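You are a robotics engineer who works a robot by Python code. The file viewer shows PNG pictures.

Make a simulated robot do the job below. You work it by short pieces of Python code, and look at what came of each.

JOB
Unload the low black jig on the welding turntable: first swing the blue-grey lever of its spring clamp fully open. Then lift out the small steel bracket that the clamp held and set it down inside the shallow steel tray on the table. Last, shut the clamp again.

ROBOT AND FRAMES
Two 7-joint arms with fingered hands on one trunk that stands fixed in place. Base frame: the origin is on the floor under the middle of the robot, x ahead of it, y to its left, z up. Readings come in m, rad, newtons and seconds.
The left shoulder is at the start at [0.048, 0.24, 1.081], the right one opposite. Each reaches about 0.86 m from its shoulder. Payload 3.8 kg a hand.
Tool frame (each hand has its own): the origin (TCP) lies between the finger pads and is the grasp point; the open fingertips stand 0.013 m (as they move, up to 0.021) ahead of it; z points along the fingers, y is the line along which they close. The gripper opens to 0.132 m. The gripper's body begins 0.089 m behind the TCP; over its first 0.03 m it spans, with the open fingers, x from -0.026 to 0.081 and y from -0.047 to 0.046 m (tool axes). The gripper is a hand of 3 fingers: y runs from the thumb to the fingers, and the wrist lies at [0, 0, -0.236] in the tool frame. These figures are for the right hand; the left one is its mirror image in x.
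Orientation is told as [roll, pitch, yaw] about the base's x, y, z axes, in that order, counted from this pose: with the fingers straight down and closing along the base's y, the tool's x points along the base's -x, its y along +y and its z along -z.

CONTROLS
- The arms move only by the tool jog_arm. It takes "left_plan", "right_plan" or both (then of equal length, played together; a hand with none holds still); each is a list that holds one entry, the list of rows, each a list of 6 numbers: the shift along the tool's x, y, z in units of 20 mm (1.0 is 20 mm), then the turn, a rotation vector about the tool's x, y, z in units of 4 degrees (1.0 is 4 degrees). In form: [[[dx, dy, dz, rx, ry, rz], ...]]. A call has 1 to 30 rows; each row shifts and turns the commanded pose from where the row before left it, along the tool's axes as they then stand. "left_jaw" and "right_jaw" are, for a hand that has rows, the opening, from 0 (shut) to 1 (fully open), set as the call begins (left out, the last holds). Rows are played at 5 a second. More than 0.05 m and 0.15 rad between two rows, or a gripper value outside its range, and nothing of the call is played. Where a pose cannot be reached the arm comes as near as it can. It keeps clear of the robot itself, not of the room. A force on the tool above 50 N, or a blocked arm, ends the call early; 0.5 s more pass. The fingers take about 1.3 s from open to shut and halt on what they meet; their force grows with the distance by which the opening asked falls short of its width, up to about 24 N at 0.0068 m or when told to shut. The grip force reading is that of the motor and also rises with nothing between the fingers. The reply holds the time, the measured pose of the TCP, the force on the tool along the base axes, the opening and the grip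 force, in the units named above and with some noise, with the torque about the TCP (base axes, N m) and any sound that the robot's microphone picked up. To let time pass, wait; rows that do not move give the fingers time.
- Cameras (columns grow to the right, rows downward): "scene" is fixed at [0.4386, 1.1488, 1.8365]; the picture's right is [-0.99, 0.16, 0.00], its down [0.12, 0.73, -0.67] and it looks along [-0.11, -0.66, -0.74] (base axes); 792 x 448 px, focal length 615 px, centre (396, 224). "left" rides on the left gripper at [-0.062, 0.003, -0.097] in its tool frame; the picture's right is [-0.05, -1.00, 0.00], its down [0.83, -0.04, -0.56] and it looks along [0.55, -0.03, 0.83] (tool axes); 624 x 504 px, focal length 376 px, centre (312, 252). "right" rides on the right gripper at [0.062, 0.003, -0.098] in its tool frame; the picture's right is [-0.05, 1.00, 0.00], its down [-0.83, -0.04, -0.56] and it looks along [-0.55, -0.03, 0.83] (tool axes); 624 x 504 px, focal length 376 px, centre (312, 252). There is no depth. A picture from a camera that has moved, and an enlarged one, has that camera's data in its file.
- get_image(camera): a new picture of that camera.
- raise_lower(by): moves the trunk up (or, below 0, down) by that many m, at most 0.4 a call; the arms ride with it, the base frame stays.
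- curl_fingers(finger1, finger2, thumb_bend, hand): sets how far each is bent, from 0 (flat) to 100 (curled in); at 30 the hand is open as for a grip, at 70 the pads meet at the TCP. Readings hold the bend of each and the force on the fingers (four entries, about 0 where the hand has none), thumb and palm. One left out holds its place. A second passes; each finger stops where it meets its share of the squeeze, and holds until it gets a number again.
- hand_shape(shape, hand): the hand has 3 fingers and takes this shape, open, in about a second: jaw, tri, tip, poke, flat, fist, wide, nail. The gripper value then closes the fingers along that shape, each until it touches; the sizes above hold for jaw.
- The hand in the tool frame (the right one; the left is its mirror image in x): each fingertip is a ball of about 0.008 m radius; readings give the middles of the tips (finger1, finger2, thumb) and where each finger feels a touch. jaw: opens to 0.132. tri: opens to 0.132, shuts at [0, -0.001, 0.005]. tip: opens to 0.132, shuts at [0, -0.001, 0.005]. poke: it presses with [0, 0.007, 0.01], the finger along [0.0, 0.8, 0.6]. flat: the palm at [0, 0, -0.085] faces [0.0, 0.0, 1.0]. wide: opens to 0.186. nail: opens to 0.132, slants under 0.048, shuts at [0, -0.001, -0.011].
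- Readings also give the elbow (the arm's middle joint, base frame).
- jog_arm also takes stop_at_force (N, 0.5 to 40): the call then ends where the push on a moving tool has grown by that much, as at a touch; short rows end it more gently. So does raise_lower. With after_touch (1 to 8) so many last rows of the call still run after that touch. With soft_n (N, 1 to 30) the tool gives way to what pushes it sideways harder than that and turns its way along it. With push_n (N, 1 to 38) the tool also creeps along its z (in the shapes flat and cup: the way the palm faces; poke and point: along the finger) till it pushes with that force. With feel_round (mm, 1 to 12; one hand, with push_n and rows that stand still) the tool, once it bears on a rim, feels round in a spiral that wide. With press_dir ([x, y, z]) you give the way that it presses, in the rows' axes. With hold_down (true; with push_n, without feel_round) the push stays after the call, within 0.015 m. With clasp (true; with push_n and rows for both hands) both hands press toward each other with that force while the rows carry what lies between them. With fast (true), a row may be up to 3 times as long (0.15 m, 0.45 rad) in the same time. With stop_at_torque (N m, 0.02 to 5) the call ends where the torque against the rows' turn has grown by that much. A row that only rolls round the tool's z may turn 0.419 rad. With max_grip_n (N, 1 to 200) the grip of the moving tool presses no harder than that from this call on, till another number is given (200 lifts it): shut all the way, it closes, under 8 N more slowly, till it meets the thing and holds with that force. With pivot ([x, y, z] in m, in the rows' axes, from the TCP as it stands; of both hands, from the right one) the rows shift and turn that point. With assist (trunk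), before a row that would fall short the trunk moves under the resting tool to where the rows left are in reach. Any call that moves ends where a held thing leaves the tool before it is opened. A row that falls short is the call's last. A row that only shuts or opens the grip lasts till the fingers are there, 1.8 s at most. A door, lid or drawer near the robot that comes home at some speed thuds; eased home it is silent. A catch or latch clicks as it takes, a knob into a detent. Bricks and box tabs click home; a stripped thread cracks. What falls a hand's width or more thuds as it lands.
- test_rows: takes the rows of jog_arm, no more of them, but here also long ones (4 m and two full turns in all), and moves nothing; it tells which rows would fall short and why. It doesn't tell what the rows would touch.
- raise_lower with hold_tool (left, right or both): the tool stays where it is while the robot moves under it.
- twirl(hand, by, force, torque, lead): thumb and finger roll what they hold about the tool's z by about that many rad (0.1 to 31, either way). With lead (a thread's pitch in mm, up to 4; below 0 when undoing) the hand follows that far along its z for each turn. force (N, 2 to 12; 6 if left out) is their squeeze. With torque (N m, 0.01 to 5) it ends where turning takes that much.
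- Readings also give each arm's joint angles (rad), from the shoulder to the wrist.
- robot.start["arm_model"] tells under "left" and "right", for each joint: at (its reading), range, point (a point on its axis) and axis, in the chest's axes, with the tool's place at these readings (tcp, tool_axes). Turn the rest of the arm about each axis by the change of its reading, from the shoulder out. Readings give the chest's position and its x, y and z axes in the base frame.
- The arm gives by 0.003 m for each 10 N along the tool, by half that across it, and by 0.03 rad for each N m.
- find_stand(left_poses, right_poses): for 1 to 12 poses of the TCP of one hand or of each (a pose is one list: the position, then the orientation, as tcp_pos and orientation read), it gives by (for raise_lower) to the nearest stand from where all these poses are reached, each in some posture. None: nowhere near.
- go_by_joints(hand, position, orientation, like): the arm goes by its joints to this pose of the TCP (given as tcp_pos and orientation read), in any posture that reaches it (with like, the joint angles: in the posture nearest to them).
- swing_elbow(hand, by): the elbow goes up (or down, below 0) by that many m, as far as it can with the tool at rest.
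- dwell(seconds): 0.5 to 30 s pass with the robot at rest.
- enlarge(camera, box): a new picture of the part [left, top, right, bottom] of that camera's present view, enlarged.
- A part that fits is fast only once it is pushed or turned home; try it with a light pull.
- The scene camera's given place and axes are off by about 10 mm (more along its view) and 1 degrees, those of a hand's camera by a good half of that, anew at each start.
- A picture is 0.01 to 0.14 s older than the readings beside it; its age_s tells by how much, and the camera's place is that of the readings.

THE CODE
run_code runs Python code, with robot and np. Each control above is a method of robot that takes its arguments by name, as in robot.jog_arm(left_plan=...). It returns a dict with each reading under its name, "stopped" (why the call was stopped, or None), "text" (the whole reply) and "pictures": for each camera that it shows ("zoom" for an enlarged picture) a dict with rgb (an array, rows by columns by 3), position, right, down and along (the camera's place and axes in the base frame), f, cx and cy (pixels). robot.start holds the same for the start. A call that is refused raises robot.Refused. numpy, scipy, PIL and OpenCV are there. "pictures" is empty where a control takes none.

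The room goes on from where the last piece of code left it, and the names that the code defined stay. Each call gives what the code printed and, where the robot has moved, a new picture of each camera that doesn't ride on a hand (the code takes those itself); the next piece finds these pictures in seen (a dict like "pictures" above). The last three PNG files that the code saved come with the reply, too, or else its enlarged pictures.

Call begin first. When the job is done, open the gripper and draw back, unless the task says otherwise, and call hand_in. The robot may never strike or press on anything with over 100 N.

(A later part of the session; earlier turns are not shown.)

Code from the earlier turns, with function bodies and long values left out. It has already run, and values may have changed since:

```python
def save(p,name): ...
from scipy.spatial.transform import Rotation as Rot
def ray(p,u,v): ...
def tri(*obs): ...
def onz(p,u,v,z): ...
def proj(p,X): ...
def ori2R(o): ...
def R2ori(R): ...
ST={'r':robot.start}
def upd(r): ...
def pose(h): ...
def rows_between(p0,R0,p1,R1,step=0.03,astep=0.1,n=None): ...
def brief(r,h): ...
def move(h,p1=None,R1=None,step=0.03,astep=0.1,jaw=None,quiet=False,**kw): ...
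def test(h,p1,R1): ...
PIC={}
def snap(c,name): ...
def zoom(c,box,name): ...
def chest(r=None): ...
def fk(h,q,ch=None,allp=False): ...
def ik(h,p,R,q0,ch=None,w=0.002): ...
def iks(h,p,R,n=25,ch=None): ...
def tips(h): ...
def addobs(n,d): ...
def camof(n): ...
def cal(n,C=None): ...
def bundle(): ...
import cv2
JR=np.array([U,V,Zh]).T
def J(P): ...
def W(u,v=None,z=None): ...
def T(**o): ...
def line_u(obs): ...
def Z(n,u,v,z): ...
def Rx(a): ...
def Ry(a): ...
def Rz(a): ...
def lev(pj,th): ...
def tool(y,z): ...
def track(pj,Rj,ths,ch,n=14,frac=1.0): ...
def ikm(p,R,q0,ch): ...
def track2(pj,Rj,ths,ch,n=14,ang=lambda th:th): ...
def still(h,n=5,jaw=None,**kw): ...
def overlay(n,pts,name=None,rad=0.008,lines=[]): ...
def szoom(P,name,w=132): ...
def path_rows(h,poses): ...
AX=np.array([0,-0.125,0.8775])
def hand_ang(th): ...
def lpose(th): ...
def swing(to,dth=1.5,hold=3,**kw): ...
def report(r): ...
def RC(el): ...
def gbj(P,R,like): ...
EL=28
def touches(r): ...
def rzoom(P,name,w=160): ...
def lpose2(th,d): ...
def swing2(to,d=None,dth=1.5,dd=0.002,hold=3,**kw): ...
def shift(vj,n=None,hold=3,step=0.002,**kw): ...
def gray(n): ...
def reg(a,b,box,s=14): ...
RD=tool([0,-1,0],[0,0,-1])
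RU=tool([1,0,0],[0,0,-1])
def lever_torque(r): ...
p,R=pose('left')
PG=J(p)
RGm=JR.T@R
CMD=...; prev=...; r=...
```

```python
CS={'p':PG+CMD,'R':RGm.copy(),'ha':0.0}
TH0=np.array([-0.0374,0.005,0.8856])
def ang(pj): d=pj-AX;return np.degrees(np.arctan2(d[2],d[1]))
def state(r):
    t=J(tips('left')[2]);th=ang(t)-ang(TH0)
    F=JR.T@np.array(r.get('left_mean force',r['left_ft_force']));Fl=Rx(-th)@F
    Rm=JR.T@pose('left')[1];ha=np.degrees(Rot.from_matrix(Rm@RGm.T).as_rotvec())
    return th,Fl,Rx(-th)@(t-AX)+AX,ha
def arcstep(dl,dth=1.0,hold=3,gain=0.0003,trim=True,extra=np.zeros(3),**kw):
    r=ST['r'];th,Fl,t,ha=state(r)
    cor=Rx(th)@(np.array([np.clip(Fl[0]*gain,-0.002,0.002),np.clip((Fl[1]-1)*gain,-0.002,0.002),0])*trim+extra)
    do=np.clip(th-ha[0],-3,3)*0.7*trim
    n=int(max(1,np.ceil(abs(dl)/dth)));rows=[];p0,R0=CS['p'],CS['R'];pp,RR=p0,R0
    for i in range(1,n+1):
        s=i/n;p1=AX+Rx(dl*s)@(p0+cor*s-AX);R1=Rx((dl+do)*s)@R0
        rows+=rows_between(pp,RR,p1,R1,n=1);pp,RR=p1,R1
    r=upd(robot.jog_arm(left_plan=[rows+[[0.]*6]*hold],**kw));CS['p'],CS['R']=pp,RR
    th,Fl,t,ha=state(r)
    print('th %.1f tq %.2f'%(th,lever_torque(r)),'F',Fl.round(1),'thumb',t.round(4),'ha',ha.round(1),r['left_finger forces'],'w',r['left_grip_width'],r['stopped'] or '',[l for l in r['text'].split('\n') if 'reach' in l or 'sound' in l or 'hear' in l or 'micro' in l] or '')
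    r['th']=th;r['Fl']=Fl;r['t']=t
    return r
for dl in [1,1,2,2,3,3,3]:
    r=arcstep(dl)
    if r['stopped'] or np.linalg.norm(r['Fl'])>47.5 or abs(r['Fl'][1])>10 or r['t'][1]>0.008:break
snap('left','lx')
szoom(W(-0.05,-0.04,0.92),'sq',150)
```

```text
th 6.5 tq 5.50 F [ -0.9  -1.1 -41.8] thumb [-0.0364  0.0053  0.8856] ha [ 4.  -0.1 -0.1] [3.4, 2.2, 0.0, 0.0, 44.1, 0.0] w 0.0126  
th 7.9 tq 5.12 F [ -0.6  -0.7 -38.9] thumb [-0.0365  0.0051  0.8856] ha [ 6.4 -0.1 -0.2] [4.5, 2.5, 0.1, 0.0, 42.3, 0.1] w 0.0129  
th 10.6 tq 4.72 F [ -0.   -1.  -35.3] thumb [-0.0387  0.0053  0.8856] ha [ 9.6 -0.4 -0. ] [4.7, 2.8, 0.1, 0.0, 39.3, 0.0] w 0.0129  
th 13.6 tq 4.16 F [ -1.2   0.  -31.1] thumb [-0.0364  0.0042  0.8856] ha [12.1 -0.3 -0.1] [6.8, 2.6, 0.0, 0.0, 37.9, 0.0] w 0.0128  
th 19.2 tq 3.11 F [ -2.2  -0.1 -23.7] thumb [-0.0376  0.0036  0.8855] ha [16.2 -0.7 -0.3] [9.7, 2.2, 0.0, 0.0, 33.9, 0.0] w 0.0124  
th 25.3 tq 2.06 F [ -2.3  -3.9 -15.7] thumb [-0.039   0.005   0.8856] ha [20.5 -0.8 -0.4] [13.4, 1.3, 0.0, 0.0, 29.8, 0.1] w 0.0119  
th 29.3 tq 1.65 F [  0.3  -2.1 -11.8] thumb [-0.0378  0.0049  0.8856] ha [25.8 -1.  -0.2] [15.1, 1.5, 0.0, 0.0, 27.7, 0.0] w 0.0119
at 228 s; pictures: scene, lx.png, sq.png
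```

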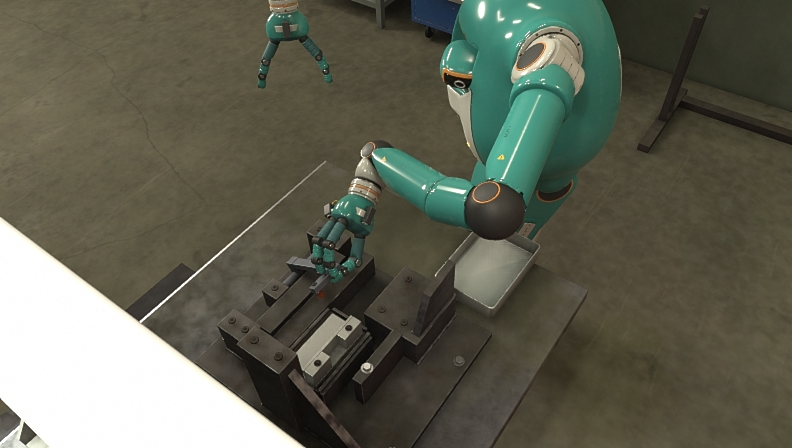

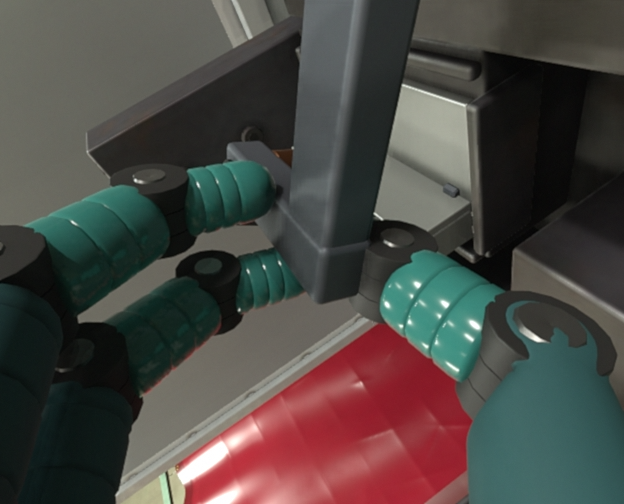

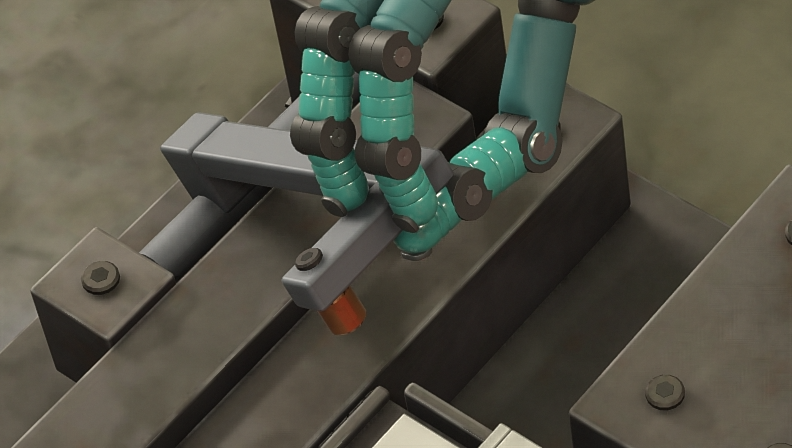

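```python
for dl in [4,4,5,5,5,5]:
    r=arcstep(dl,dth=1.5)
    if r['stopped'] or r['Fl'][2]>2 or abs(r['Fl'][1])>10 or r['t'][1]>0.008:break
snap('left','lx')
szoom(W(-0.05,-0.06,0.95),'sq',170)
```

```text
th 33.8 tq 1.38 F [-0.2 -2.1 -9.4] thumb [-0.0378  0.0026  0.8855] ha [31.5 -0.8 -0.3] [16.3, 1.9, 0.0, 0.0, 26.2, 0.0] w 0.0121  
th 39.4 tq 0.73 F [-1.5 -0.8 -4.4] thumb [-0.0365  0.0033  0.8855] ha [37.5 -0.9 -0.4] [18.9, 2.5, 0.1, 0.1, 22.2, 0.0] w 0.0123  
th 43.3 tq 0.56 F [ 2.2  3.3 -1.8] thumb [-0.0375  0.0043  0.8856] ha [43.7 -0.4 -0.5] [19.4, 4.4, 0.0, 0.0, 22.3, 0.0] w 0.0116  
th 48.5 tq 0.44 F [ 2.3  2.6 -1.2] thumb [-0.0382  0.0042  0.8856] ha [48.2 -0.7 -0.9] [17.9, 3.9, 0.0, 0.0, 20.0, 0.1] w 0.0116  
th 53.5 tq 0.30 F [0.6 3.3 0.2] thumb [-0.0379  0.0054  0.8856] ha [53.7 -0.7 -0.9] [18.5, 4.1, 0.0, 0.0, 19.1, 0.0] w 0.0117  
th 58.2 tq 0.39 F [ 2.2  2.7 -0.9] thumb [-0.0376  0.0042  0.8856] ha [58.3 -0.5 -1. ] [17.1, 4.0, 0.0, 0.0, 19.0, 0.0] w 0.0117
at 237 s; pictures: scene, lx.png, sq.png
```

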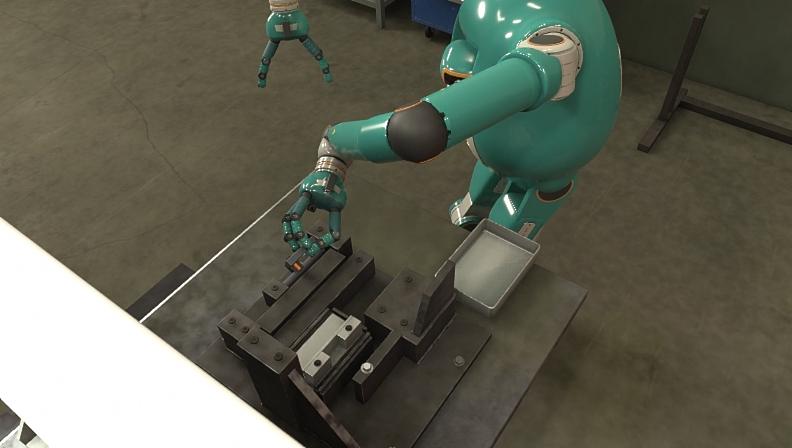

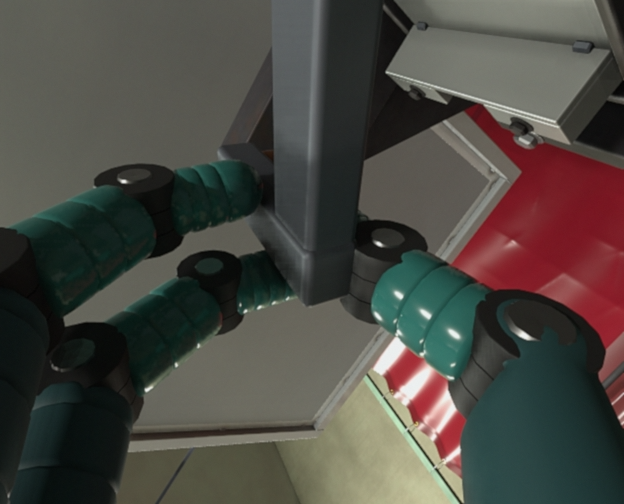

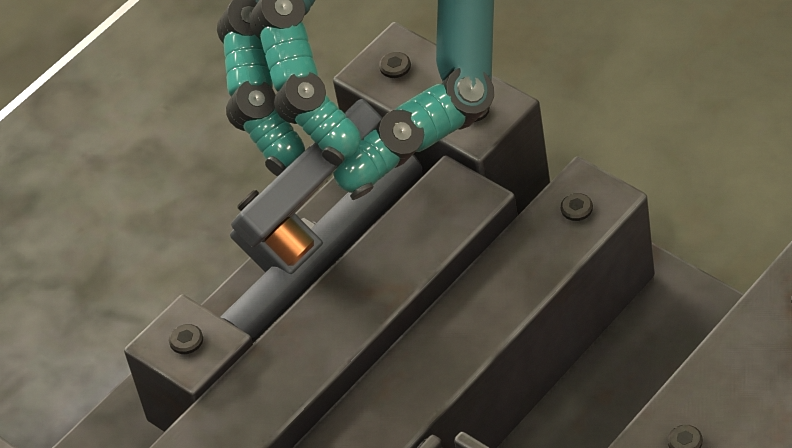

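```python
for i in range(12):
    r=arcstep(4,dth=1.5)
    if r['stopped'] or r['Fl'][2]>5 or r['Fl'][2]<-7 or abs(r['Fl'][1])>10 or r['t'][1]>0.008 or 'reach' in r['text']:break
print(r['left_joint angles'])
snap('left','lx')
szoom(W(-0.05,-0.13,0.95),'sq',190)
```

```text
th 62.8 tq 0.37 F [ 2.   3.5 -0.5] thumb [-0.0382  0.003   0.8855] ha [62.4 -0.5 -0.7] [17.3, 4.1, 0.0, 0.0, 18.4, 0.1] w 0.0116  
th 66.0 tq 0.33 F [-1.  -2.1 -1.5] thumb [-0.0375  0.0054  0.8856] ha [66.7 -0.7 -1.1] [15.8, 3.6, 0.1, 0.0, 17.8, 0.0] w 0.0116  
th 70.4 tq 0.35 F [-1.4  0.  -1.3] thumb [-0.0366  0.0042  0.8855] ha [70.2 -0.4 -0.8] [17.4, 3.5, 0.0, 0.0, 18.4, 0.0] w 0.0115  
th 74.5 tq 0.33 F [0.8 3.7 0. ] thumb [-0.0365  0.0039  0.8855] ha [74.3 -0.4 -1. ] [17.3, 3.6, 0.0, 0.0, 17.6, 0.0] w 0.0118  
th 78.4 tq 0.37 F [ 2.3  1.3 -0.7] thumb [-0.0374  0.0048  0.8856] ha [78.6 -0.7 -1. ] [17.2, 3.6, 0.1, 0.1, 17.5, 0.0] w 0.0119  
th 82.8 tq 0.34 F [ 2.1  2.4 -0.6] thumb [-0.037   0.0027  0.8855] ha [82.6 -0.6 -1. ] [16.4, 3.9, 0.0, 0.0, 17.8, 0.0] w 0.0112  
th 87.0 tq 0.27 F [-2.3 -0.7 -0.6] thumb [-0.0361  0.0032  0.8855] ha [86.5 -0.5 -1.3] [16.8, 3.6, 0.1, 0.0, 18.6, 0.0] w 0.01  
th 91.1 tq 0.36 F [-0.8  0.6 -0.7] thumb [-0.0377  0.0053  0.8856] ha [91.  -0.3 -1.1] [17.5, 3.9, 0.0, 0.1, 19.6, 0.1] w 0.01  
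th 94.9 tq 0.35 F [ 0.1  2.1 -0.6] thumb [-0.0366  0.0044  0.8856] ha [94.9 -0.7 -0.9] [18.0, 4.4, 0.1, 0.0, 19.5, 0.0] w 0.01  
th 98.6 tq 0.25 F [ 0.6 -0.9 -0.6] thumb [-0.0373  0.0038  0.8855] ha [99.  -0.5 -1.3] [17.3, 3.7, 0.1, 0.0, 19.0, 0.0] w 0.0099  
th 101.9 tq 0.83 F [ 0.   1.3 -4.4] thumb [-0.0365  0.0039  0.8855] ha [102.5  -0.3  -1. ] [16.0, 3.9, 0.0, 0.0, 21.3, 0.0] w 0.0099  
th 101.0 tq 2.83 F [ -3.1   6.2 -18.6] thumb [-0.036   0.0051  0.8856] ha [106.1  -0.5  -1.1] [14.8, 8.6, 0.0, 0.0, 33.5, 0.0] w 0.0086  
[1.792, 0.494, -2.283, 1.312, 0.88, -2.004, 0.702]
at 253 s; pictures: scene, lx.png, sq.png
```

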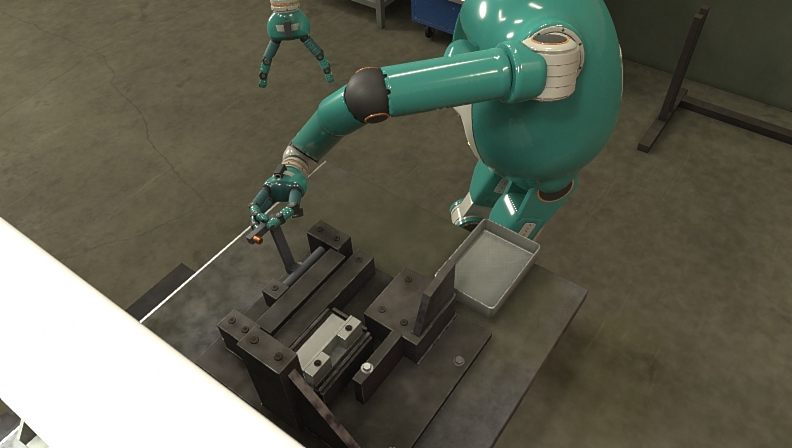

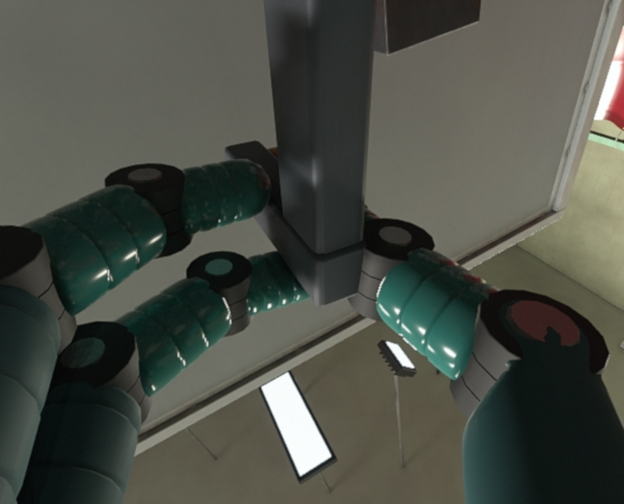

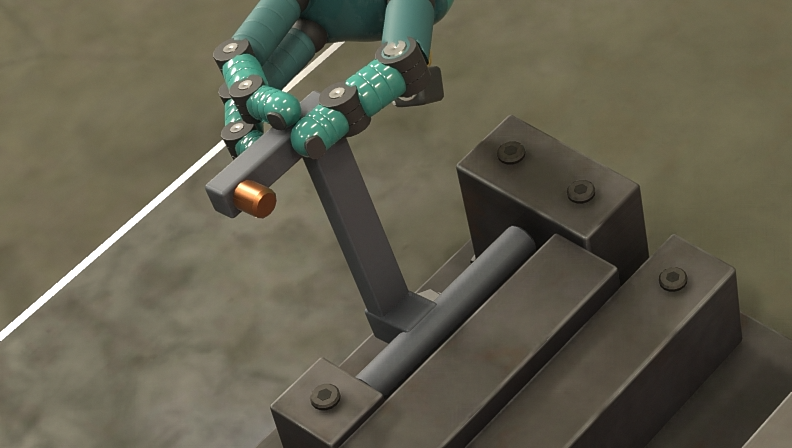

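```python
def lever_angle_scene(name):
    return PIC[name]
Sopen=szoom(W(-0.05,-0.13,0.95),'so0',190)
r=arcstep(-3.5,dth=1.0,trim=True)
OPENPOSE=(J(pose('left')[0]),JR.T@pose('left')[1])
r=still('left',8,jaw=0.32);print(r['left_finger forces'],[Rx(-101)@(J(t)-AX)+AX for t in tips('left')])
szoom(W(-0.05,-0.13,0.95),'so1',190)
snap('left','lx')
def grayn(n): return cv2.GaussianBlur(cv2.cvtColor(np.ascontiguousarray(PIC[n]['rgb']).astype(np.uint8),cv2.COLOR_RGB2GRAY).astype(np.float32),(0,0),1.0)
print(reg(grayn('so0'),grayn('so1'),(200,172,280,225),25))
```

```text
th 102.2 tq 1.11 F [-0.3 -0.6 -7.7] thumb [-0.0367  0.0048  0.8856] ha [101.   -0.3  -1.4] [17.8, 3.5, 0.1, 0.0, 26.4, 0.0] w 0.0092  
left t 258.4 pos [0.576  0.3447 1.    ] ori [-1.929  1.386  2.431] F [-0.1, -0.1, 0.6] T [-0.01, 0.02, 0.02] w 0.0433 gf 0.1 stop None
[0.0, 0.1, 0.0, 0.1, 0.0, 0.1] [array([-0.0195, -0.0084,  0.9242]), array([-0.0198,  0.0156,  0.9231]), array([-0.0454,  0.004 ,  0.87  ])]
(array([-0.01, -0.  ]), 1.0)
at 258 s; pictures: scene, so0.png, so1.png, lx.png
```

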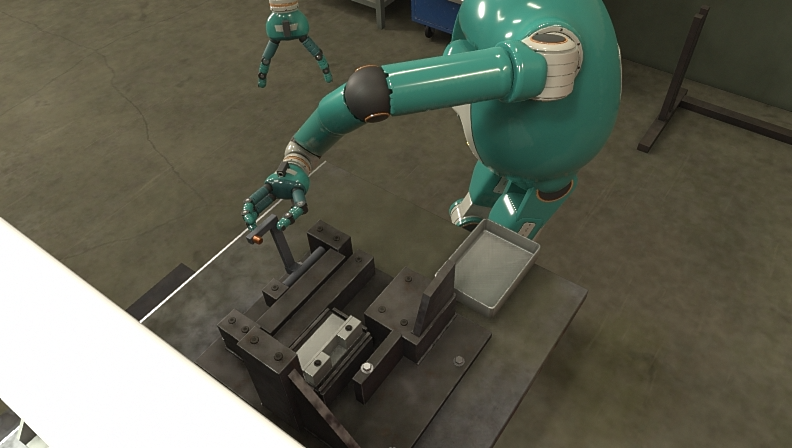

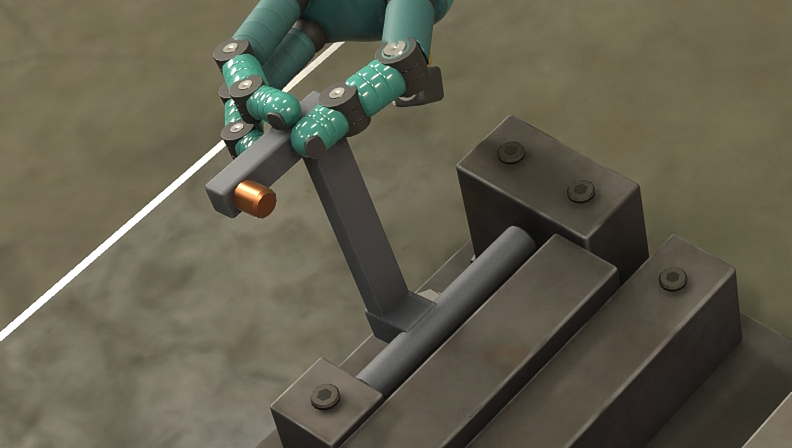

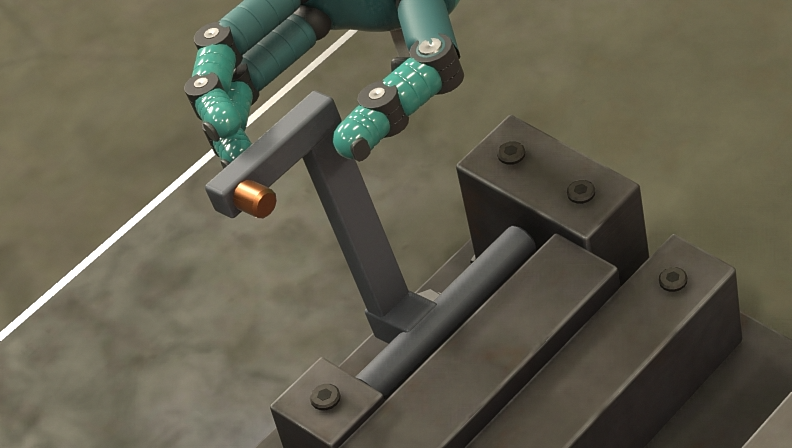

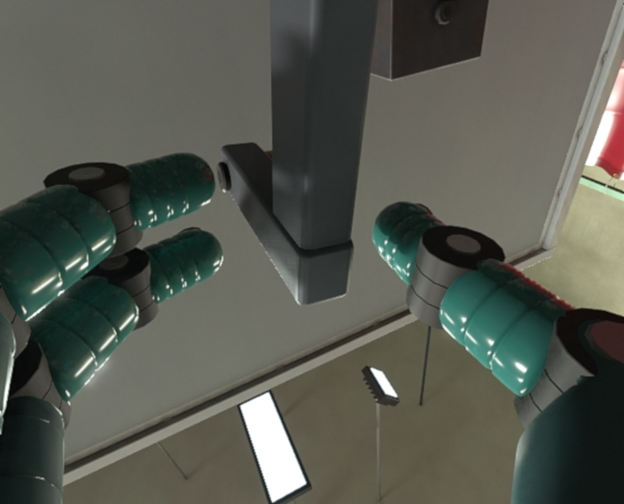

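```python
p,R=pose('left');Rj=JR.T@R;pj=J(p)
ps=[(W(pj+[-0.055,0,0.005]),R),(W(-0.12,-0.12,1.04),JR@Rx(70)@RC(EL)),(W(-0.08,-0.02,1.06),JR@Ry(-35)@RD),(W(0.0,0.035,1.02),JR@RD),(W(0.0555,0.04,0.98),JR@RD),(W(0.0555,0.04,0.90),JR@RD)]
def testpath(ps,h='left'):
    p,R=pose(h);rows=[]
    for p1,R1 in ps:
        rows+=rows_between(p,R,np.array(p1),R1,step=0.06,astep=0.3);p,R=np.array(p1),R1
    print(len(rows),robot.test_rows(**{h+'_plan':[rows]})['text'])
testpath(ps)
```

```text
14 every row is in reach
left fingertips at the last pose, as now bent (base frame): [[0.502, 0.526, 0.897], [0.517, 0.545, 0.897], [0.466, 0.576, 0.899]]
at 258 s; pictures: scene
```

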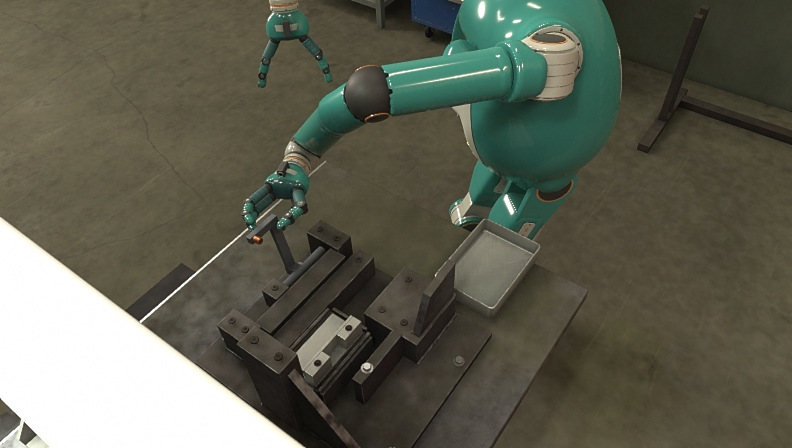

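```python
r=move('left',W(pj+[-0.068,0,0.005]),R,step=0.01)
for P,R1 in ps[1:4]: r=move('left',P,R1,step=0.025,astep=0.1)
print(r['left_joint angles'],J(r['left_elbow']))
still('left',2)
snap('left','ly')
szoom(W(-0.05,-0.13,0.95),'so2',190)
print(reg(grayn('so0'),grayn('so2'),(200,172,280,225),25))
```

```text
left t 260.3 pos [0.5316 0.2937 1.0032] ori [-2.036  1.381  2.364] F [0.4, -0.5, -0.5] T [0.01, 0.01, 0.02] w 0.0433 gf 0.1 stop None
left t 261.9 pos [0.4797 0.3207 1.0411] ori [ 1.078  1.217 -0.796] F [-0.6, 0.2, -0.1] T [-0.01, 0.02, 0.0] w 0.0433 gf 0.0 stop None
left t 264.6 pos [0.4396 0.4193 1.059 ] ori [-0.002  0.611 -2.363] F [-0.5, 0.5, 0.1] T [0.0, 0.02, 0.04] w 0.0433 gf 0.1 stop None
left t 266.4 pos [0.4578 0.5191 1.0199] ori [-0.005 -0.003 -2.364] F [0.7, 0.4, -0.7] T [-0.01, -0.01, -0.01] w 0.0433 gf 0.0 stop None
[2.105, 1.581, -2.136, 1.389, 2.012, -1.36, -0.738] [-0.2139  0.2353  1.3093]
left t 266.8 pos [0.4578 0.519  1.0203] ori [-0.006 -0.001 -2.366] F [-0.5, 0.5, 0.5] T [-0.01, 0.0, 0.0] w 0.0433 gf 0.1 stop None
(array([-0.3 , -0.14]), 0.986)
at 267 s; pictures: scene, ly.png, so2.png
```

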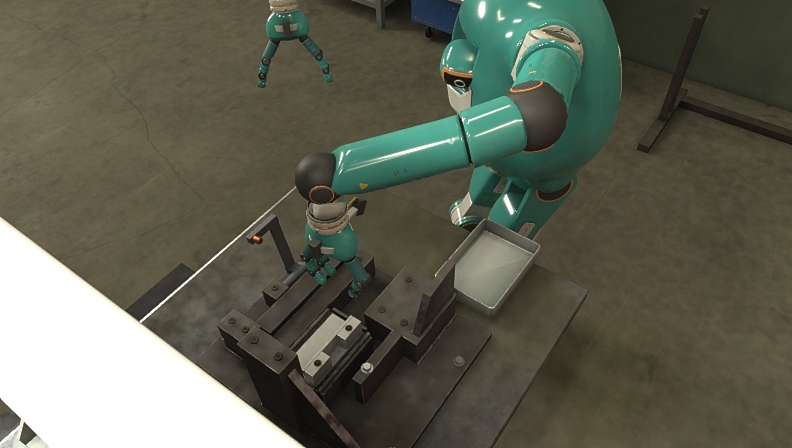

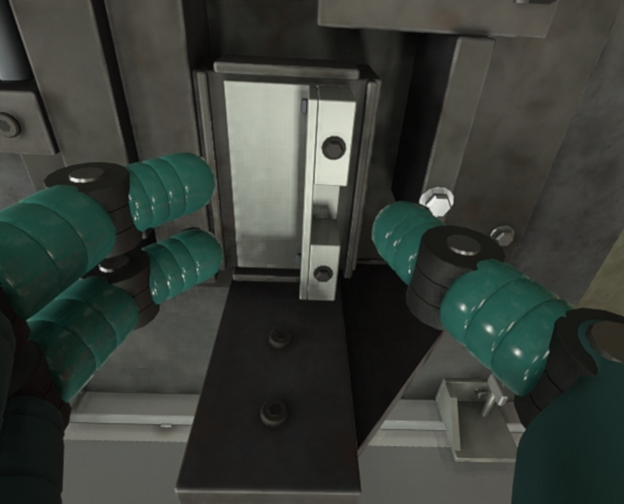

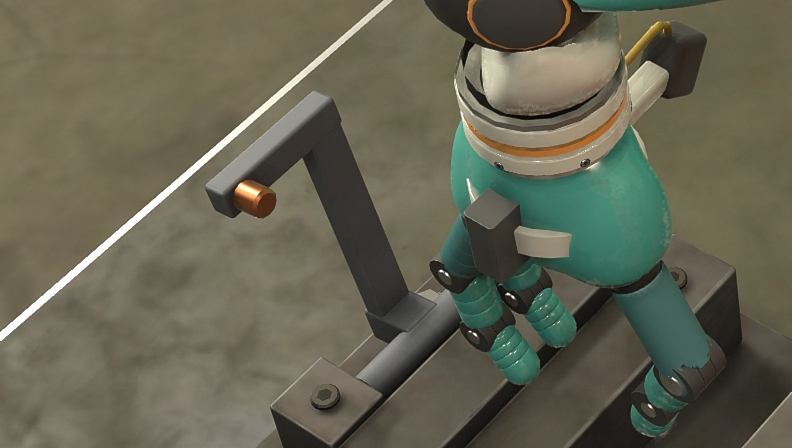

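```python
print([Z('ly',*uv,0.9135) for uv in [(313,183),(348,185),(309,244),(339,246),(304,183),(299,299)]])
move('left',W(0.0555,0.0425,0.95),JR@RD,step=0.015,jaw=0.22)
still('left',3)
r=move('left',W(0.0555,0.0425,0.925),JR@RD,step=0.004,stop_at_force=3)
print(J(pose('left')[0]),[J(t) for t in tips('left')])
snap('left','lz')
szoom(W(0.055,0.04,0.91),'sq',130)
```

```text
[array([0.0348, 0.0442, 0.9135]), array([0.0351, 0.0642, 0.9135]), array([0.0765, 0.0439, 0.9135]), array([0.0772, 0.063 , 0.9135]), array([0.0351, 0.0391, 0.9135]), array([0.1232, 0.0391, 0.9135])]
left t 268.5 pos [0.4915 0.5601 0.9515] ori [ 0.002  0.002 -2.357] F [0.6, 0.2, -0.4] T [-0.01, 0.01, 0.01] w 0.0286 gf 0.1 stop None
left t 269.2 pos [0.4915 0.5603 0.9514] ori [ 0.001  0.002 -2.356] F [-0.1, 0.8, -0.3] T [0.01, -0.02, 0.02] w 0.0286 gf 0.0 stop None
left t 271.1 pos [0.4914 0.5616 0.924 ] ori [ 0.003 -0.002 -2.363] F [-0.5, 0.5, 0.4] T [-0.04, 0.0, 0.01] w 0.0286 gf 0.1 stop None
[0.0559 0.0431 0.924 ] [array([0.0441, 0.0194, 0.9191]), array([0.0675, 0.02  , 0.9188]), array([0.0559, 0.0677, 0.9199])]
at 271 s; pictures: scene, lz.png, sq.png
```

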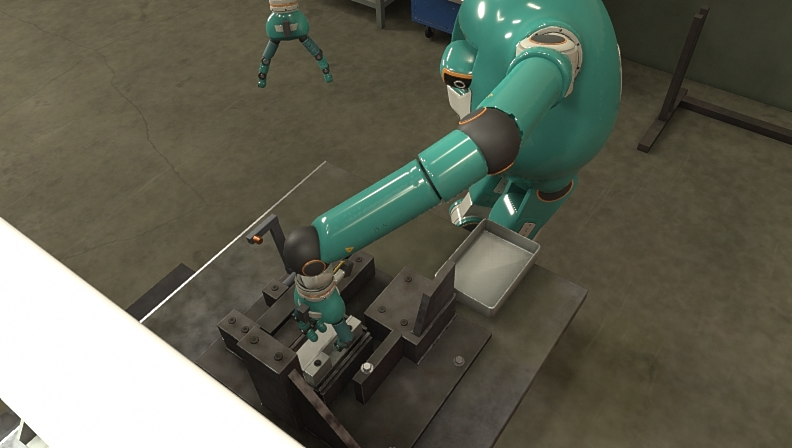

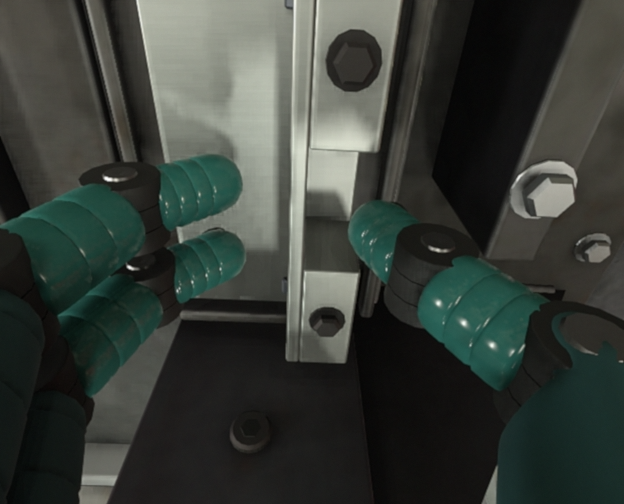

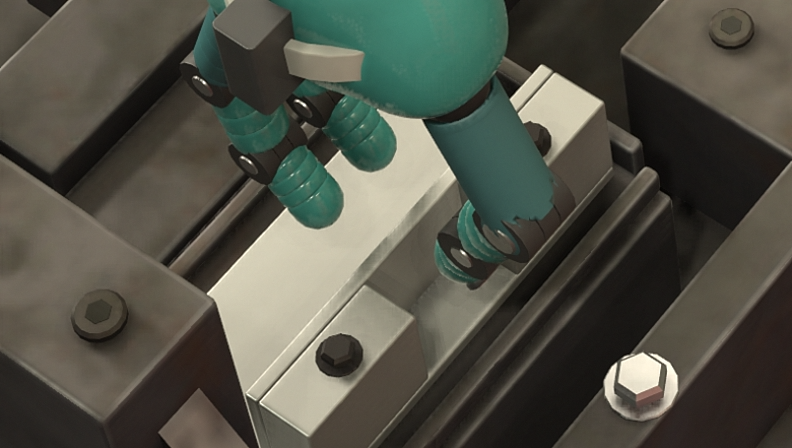

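```python
r=move('left',W(0.0555,0.0425,0.901),JR@RD,step=0.003,stop_at_force=3)
r=still('left',8,jaw=0.0);print(r['left_finger forces'],J(pose('left')[0]),touches(r),r['left_mean force'])
snap('left','lb0')
for i in range(4):
    r=shift([0,0,0.003])
print(r['left_fingertips'],r.get('left_touch'))
snap('left','lb1')
szoom(W(0.055,0.04,0.91),'sq',130)
```

```text
left t 273.2 pos [0.4919 0.561  0.9005] ori [ 0.003 -0.001 -2.361] F [0.0, 0.2, -0.9] T [0.0, -0.04, 0.0] w 0.0286 gf 0.1 stop None
left t 276.3 pos [0.4921 0.5612 0.9002] ori [ 0.003 -0.002 -2.361] F [0.4, -0.9, 0.6] T [-0.03, -0.01, 0.03] w 0.0002 gf 24.0 stop None
[12.2, 10.6, 0.0, 0.0, 22.1, 0.0] [0.0561 0.0424 0.9002] [array([0.0442, 0.0395, 0.8945]), array([0.0664, 0.0396, 0.8954]), array([0.0563, 0.045 , 0.8962])] [0.24, -0.3, 0.11]
J [0.0562 0.0431 0.903 ] F [ 0.0973  0.3258 -3.37  ] T [-0.007  -0.0071 -0.01  ] [11.2, 10.8, 0.0, 0.1, 21.8, 0.0] w 0.0002 None []
J [0.0565 0.0426 0.9052] F [ 0.3093  0.3552 -5.87  ] T [0.007  0.0071 0.01  ] [11.2, 10.7, 0.0, 0.0, 21.7, 0.0] w 0.0002 None []
J [0.0565 0.0433 0.9101] F [ 0.241  -0.1119 -6.28  ] T [0.007  0.0071 0.04  ] [11.1, 10.7, 0.0, 0.0, 21.7, 0.0] w 0.0002 None []
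J [0.0546 0.0426 0.9137] F [ 0.0412  0.2265 -5.86  ] T [-0.0073  0.0353  0.    ] [11.2, 10.7, 0.0, 0.0, 21.7, 0.0] w 0.0002 None []
[[-0.0118, 0.0069, 0.0063], [0.0121, 0.0077, 0.0047], [-0.0004, -0.0096, 0.0045]] [[-0.0118, 0.0022, 0.0043], [0.0119, 0.0021, 0.0059], [0.0007, -0.0036, 0.0044]]
at 281 s; pictures: scene, lb0.png, lb1.png, sq.png
```

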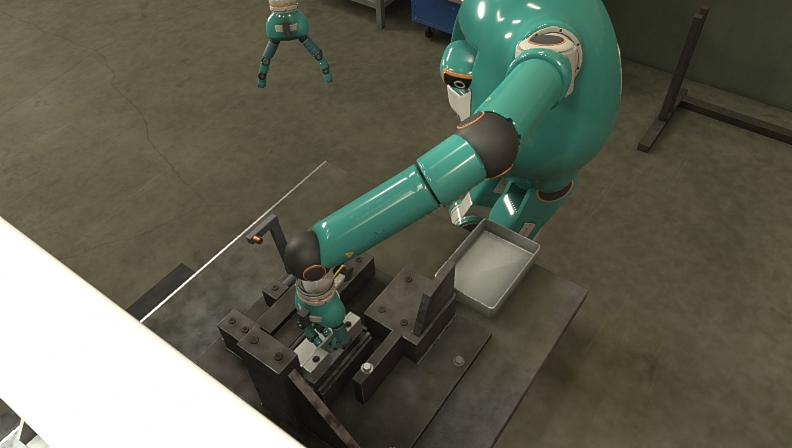

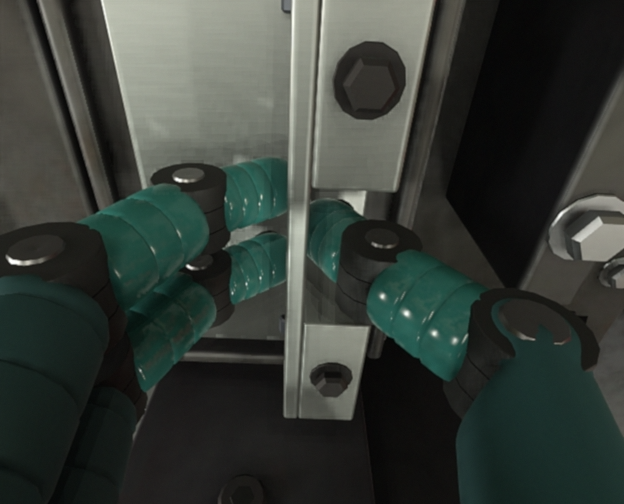

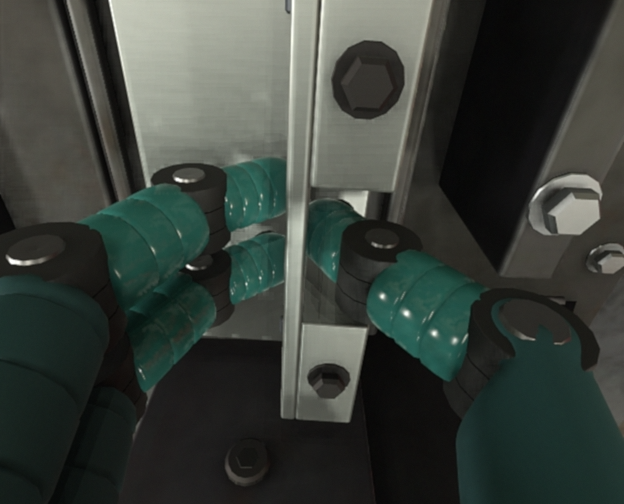

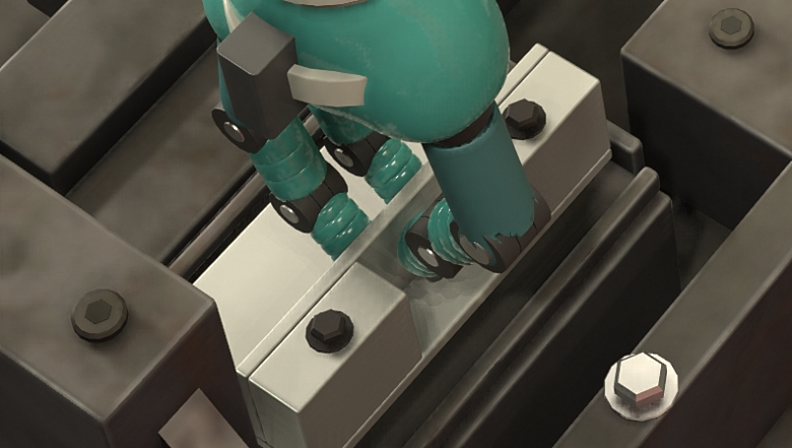

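```python
print('rim +u +v',T(lc=(97,65),ld=(57,329),la=(506,125),l0=(158,138),sz=(725,229)))
print('rim +u -v',T(lc=(246,69),ld=(203,330),la=(386,66),l0=(268,22),lb=(413,43)))
print('rim -u -v',T(lc=(247,246),l0=(406,199),sz=(708,40)))
print('rim -u +v',T(lc=(134,239),l0=(303,271),Z0=(767,107)))
print('table edge',[Z('lc',*uv,0.802) for uv in [(60,205),(300,217),(500,226)]])
print('table corner',T(l0=(223,294),Z0=(800,161)) ,T(ra=(0,0),rb=(0,0)) if 0 else '')
for u_,v_ in [(-0.305,0.1665),(-0.295,0.182)]:
  for z in [0.832,0.885]:
    print(u_,v_,z,robot.find_stand(left_poses=[[float(x) for x in list(W(u_,v_,z))+list(R2ori(JR@RD))]])['text'])
    print([ (round(m,2),q.round(2).tolist()) for m,q,e in iks('left',W(u_,v_,z),JR@RD,10)][:3])
```

```text
rim +u +v (array([-0.2111,  0.2205,  0.8445]), [0.0042, 0.0043, 0.0035, 0.0045, 0.0033])
rim +u -v (array([-0.2134,  0.085 ,  0.8081]), [0.0056, 0.0019, 0.0042, 0.0019, 0.002])
rim -u -v (array([-0.4154,  0.086 ,  0.8326]), [0.0017, 0.0022, 0.0013])
rim -u +v (array([-0.4055,  0.222 ,  0.8445]), [0.0012, 0.0014, 0.0003])
table edge [array([-0.387 ,  0.3305,  0.802 ]), array([-0.3866,  0.0173,  0.802 ]), array([-0.3846, -0.255 ,  0.802 ])]
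table corner (array([-0.3502,  0.2891,  0.8672]), [0.0071, 0.0071]) 
-0.305 0.1665 0.832 by: -0.3
[(np.float64(0.0), [2.97, 1.69, 2.43, 2.51, -2.33, 0.59, -2.73])]
-0.305 0.1665 0.885 by: -0.3
[]
-0.295 0.182 0.832 by: 0.0
[(np.float64(0.0), [2.68, 1.51, 2.57, 2.49, -2.61, 0.39, -2.42]), (np.float64(0.0), [-0.75, 1.19, 0.46, 2.51, -2.0, 1.43, 2.87]), (np.float64(0.0), [-0.75, 1.18, 0.46, 2.51, 1.14, -1.44, -0.28])]
-0.295 0.182 0.885 by: -0.3
[]
at 281 s; pictures: scene
```

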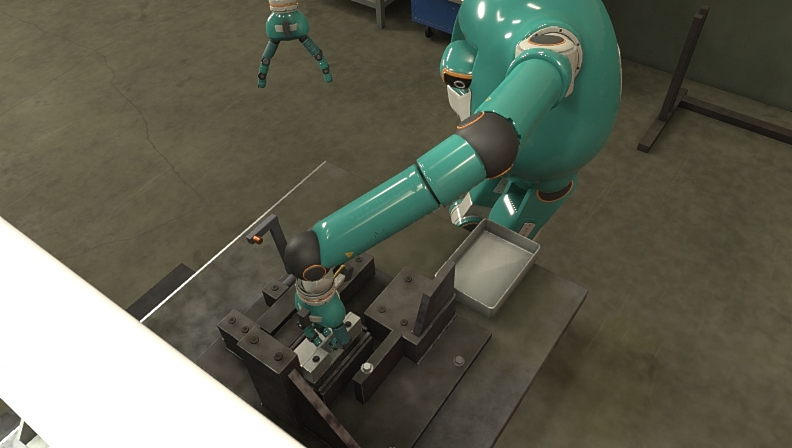

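```python
print('post -u face',T(ly=(177,490),lb=(189,414),sz=(210,268)),T(ly=(360,491),lb=(273,430),sz=(304,328)))
print('plate',T(la=(476,198),lb=(519,171),sz=(641,134)),T(la=(429,150),lb=(460,127),ld=(118,303)))
RB=Ry(15)@RD;print(RB[:,2])
def carry(zlow=0.832):
    return [(W(0.0555,0.0425,0.90),JR@RB),(W(0.045,0.0425,0.955),JR@RB),(W(-0.12,0.035,0.955),JR@RB),(W(-0.26,0.04,0.945),JR@RB),(W(-0.285,0.10,0.90),JR@RB),(W(-0.30,0.17,0.89),JR@RB),(W(-0.30,0.17,zlow),JR@RB)]
testpath(carry())
q=np.array(ST['r']['left_joint angles'])
for P,R1 in carry():
    q,e=ikm(P,R1,q,chest());print(round(e,4),q.round(2),J(fk('left',q,None,True)[2][3]).round(2))
```

```text
post -u face (array([ 0.1468, -0.0168,  1.0276]), [0.0004, 0.0011, 0.0011]) (array([0.1446, 0.0715, 1.0275]), [0.0003, 0.0008, 0.0005])
plate (array([-0.1707,  0.1554,  0.9807]), [0.0012, 0.0008, 0.0017]) (array([-0.1711,  0.142 ,  0.8889]), [0.0009, 0.0013, 0.001])
[-0.2588  0.     -0.9659]
13 every row is in reach
left fingertips at the last pose, as now bent (base frame): [[0.146, 0.388, 0.828], [0.162, 0.404, 0.823], [0.143, 0.408, 0.827]]
0.0004 [ 1.51  1.09 -1.94  0.38  2.38 -1.6  -1.29] [-0.17  0.11  1.17]
0.0 [ 1.68  1.23 -2.01  0.63  2.35 -1.6  -1.18] [-0.17  0.14  1.23]
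0.0001 [ 1.88  1.7  -1.97  1.73  2.08 -1.34 -0.57] [-0.22  0.27  1.28]
0.0001 [ 1.93  1.87 -1.97  2.29  1.92 -1.23 -0.16] [-0.25  0.32  1.28]
0.0 [ 1.82  2.03 -2.08  2.4   1.76 -1.14 -0.23] [-0.28  0.36  1.27]
0.0001 [ 1.68  2.27 -2.07  2.44  1.69 -1.14 -0.43] [-0.34  0.4   1.27]
0.0 [ 1.49  2.08 -2.13  2.38  1.58 -0.88 -0.37] [-0.3   0.37  1.27]
at 281 s; pictures: scene
```

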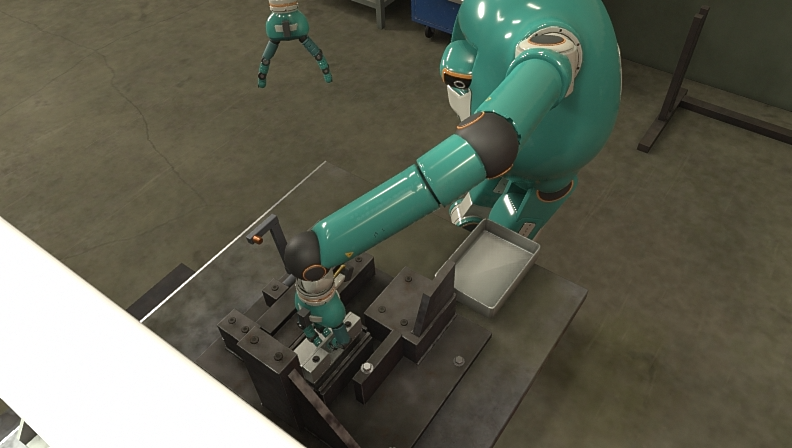

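```python
shift([0.001,0,-0.008],hold=2)
for i in range(5):
    r=shift([0,0,-0.002])
    if r['left_mean force'][2]>-0.8:break
r=still('left',5,jaw=0.14)
RB=Ry(14)@RD
tc=np.array([0.0555,0.0425,0.8955])
r=move('left',W(tc-RB[:,2]*0.005),JR@RB,astep=0.02,stop_at_force=3)
print(J(pose('left')[0]),[J(t) for t in tips('left')],r['left_joint angles'])
snap('left','lb0')
szoom(W(0.09,0.04,0.96),'sq',150)
rzoom(W(0.09,0.04,0.98),'rg',160)
```

```text
J [0.0564 0.0417 0.9056] F [-0.3594 -0.2352 -6.16  ] T [-0.0424 -0.0002  0.02  ] [11.3, 10.7, 0.0, 0.0, 21.5, 0.1] w 0.0002 None []
J [0.0568 0.0429 0.9031] F [ 0.0134  0.1415 -6.15  ] T [ 0.0072 -0.0212  0.05  ] [11.2, 10.7, 0.0, 0.1, 21.6, 0.0] w 0.0002 None []
J [0.0571 0.0423 0.9021] F [ 0.1266  0.1279 -5.64  ] T [-0.0213  0.0211 -0.03  ] [11.4, 10.7, 0.0, 0.0, 22.0, 0.0] w 0.0002 None []
J [0.0576 0.0415 0.9005] F [ 0.6009  0.0244 -3.2   ] T [-0.085   0.0278 -0.04  ] [11.7, 10.7, 0.0, 0.1, 22.6, 0.0] w 0.0002 None []
J [0.0576 0.0415 0.9002] F [0.3278 0.8715 2.1   ] T [-0.0355  0.021   0.01  ] [12.2, 10.8, 0.0, 0.0, 23.7, 0.1] w 0.0002 None []
left t 288.8 pos [0.4937 0.5617 0.9005] ori [ 0.003 -0.002 -2.361] F [0.5, -0.7, 0.7] T [0.01, 0.03, 0.01] w 0.0167 gf 0.1 stop None
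left t 291.7 pos [0.4913 0.5612 0.8985] ori [-0.005 -0.242 -2.362] F [0.5, 0.4, 0.0] T [0.01, 0.0, 0.02] w 0.0168 gf 0.2 stop None
[0.0556 0.0429 0.8985] [array([0.0425, 0.0257, 0.8957]), array([0.0657, 0.0253, 0.8904]), array([0.0549, 0.0614, 0.8948])] [1.513, 1.101, -1.993, 0.424, 2.407, -1.552, -1.272]
at 292 s; pictures: scene, lb0.png, sq.png, rg.png
```

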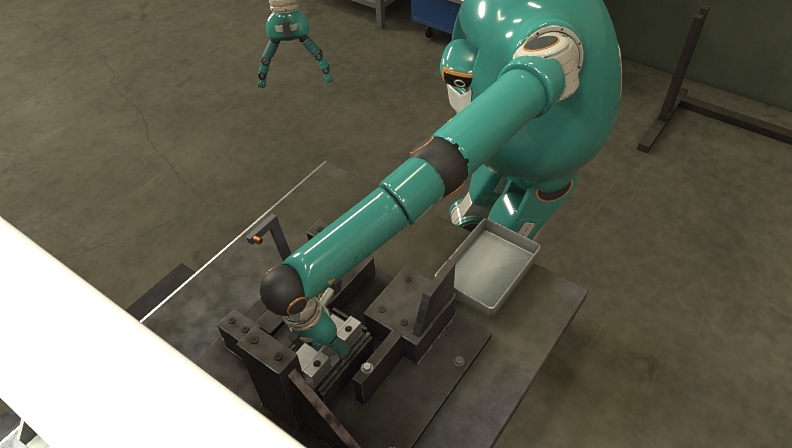

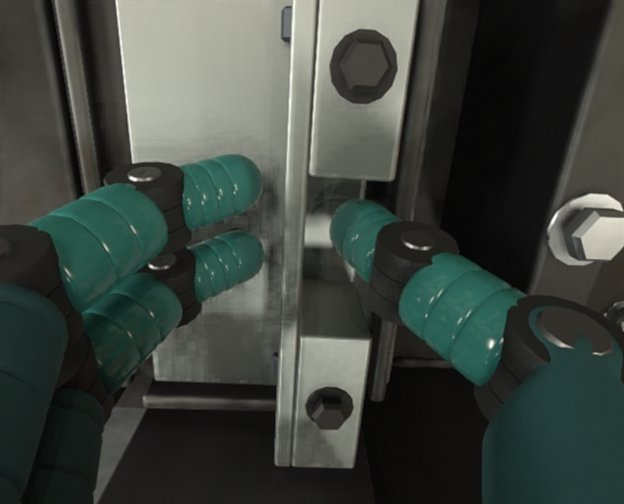

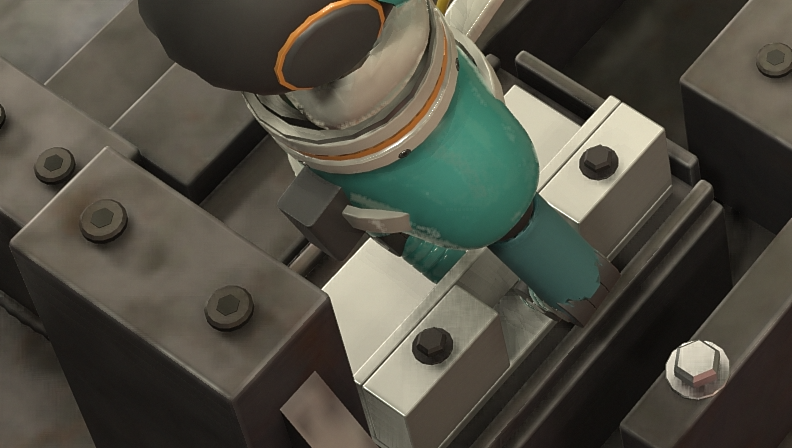

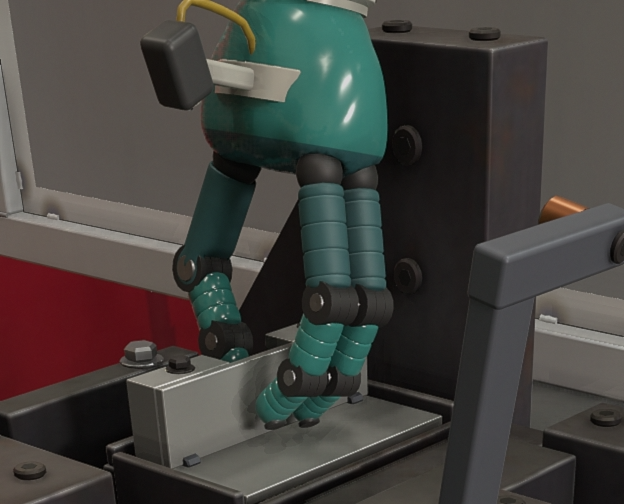

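```python
shift([0.001,0,0.001],hold=0)
r=still('left',7,jaw=0.0);print(r['left_finger forces'],J(pose('left')[0]),touches(r),r['left_mean force'])
GZ=J(pose('left')[0]);snap('left','lb0')
shift([0,0,0.008]);shift([0,0,0.010])
r=move('left',W(0.04,0.04,0.955),JR@RB,step=0.005)
r=still('left',3);print(r['left_finger forces'],r['left_mean force'])
snap('left','lb1')
rzoom(W(0.04,0.04,0.94),'rg',160)
```

```text
J [0.0558 0.0433 0.8979] F [ 0.2828  0.0015 -0.1   ] T [-0.007  -0.0212  0.01  ] [0.0, 0.0, 0.0, 0.0, 0.0, 0.1] w 0.0168 None []
left t 294.2 pos [0.4909 0.5617 0.8975] ori [-0.005 -0.242 -2.362] F [-1.3, -0.1, -0.2] T [-0.01, -0.05, 0.04] w 0.0 gf 24.1 stop None
[11.3, 10.6, 0.0, 0.0, 22.3, 0.0] [0.0556 0.0436 0.8975] [array([0.0438, 0.0407, 0.8958]), array([0.0656, 0.0406, 0.89  ]), array([0.0542, 0.0451, 0.8933])] [-0.57, -0.29, 0.14]
J [0.0569 0.0434 0.905 ] F [ 0.2491 -0.3028 -6.    ] T [ 0.0143 -0.0282  0.01  ] [11.1, 10.3, 0.0, 0.1, 21.4, 0.0] w 0.0 None []
J [0.0573 0.0434 0.9154] F [-0.3385 -0.1715 -6.2   ] T [-0.0141 -0.0001 -0.04  ] [11.1, 10.3, 0.0, 0.1, 21.2, 0.1] w 0.0 None []
left t 299.7 pos [0.4825 0.5463 0.9547] ori [-0.001 -0.251 -2.359] F [0.0, 0.8, -4.8] T [0.03, 0.02, 0.02] w 0.0 gf 23.9 stop None
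left t 300.4 pos [0.4826 0.5465 0.9547] ori [ 0.001 -0.252 -2.361] F [0.7, -0.1, -5.9] T [-0.01, 0.03, 0.03] w 0.0 gf 23.7 stop None
[11.1, 10.3, 0.0, 0.0, 21.2, 0.0] [0.2, -0.18, -6.21]
at 300 s; pictures: scene, lb0.png, lb1.png, rg.png
```

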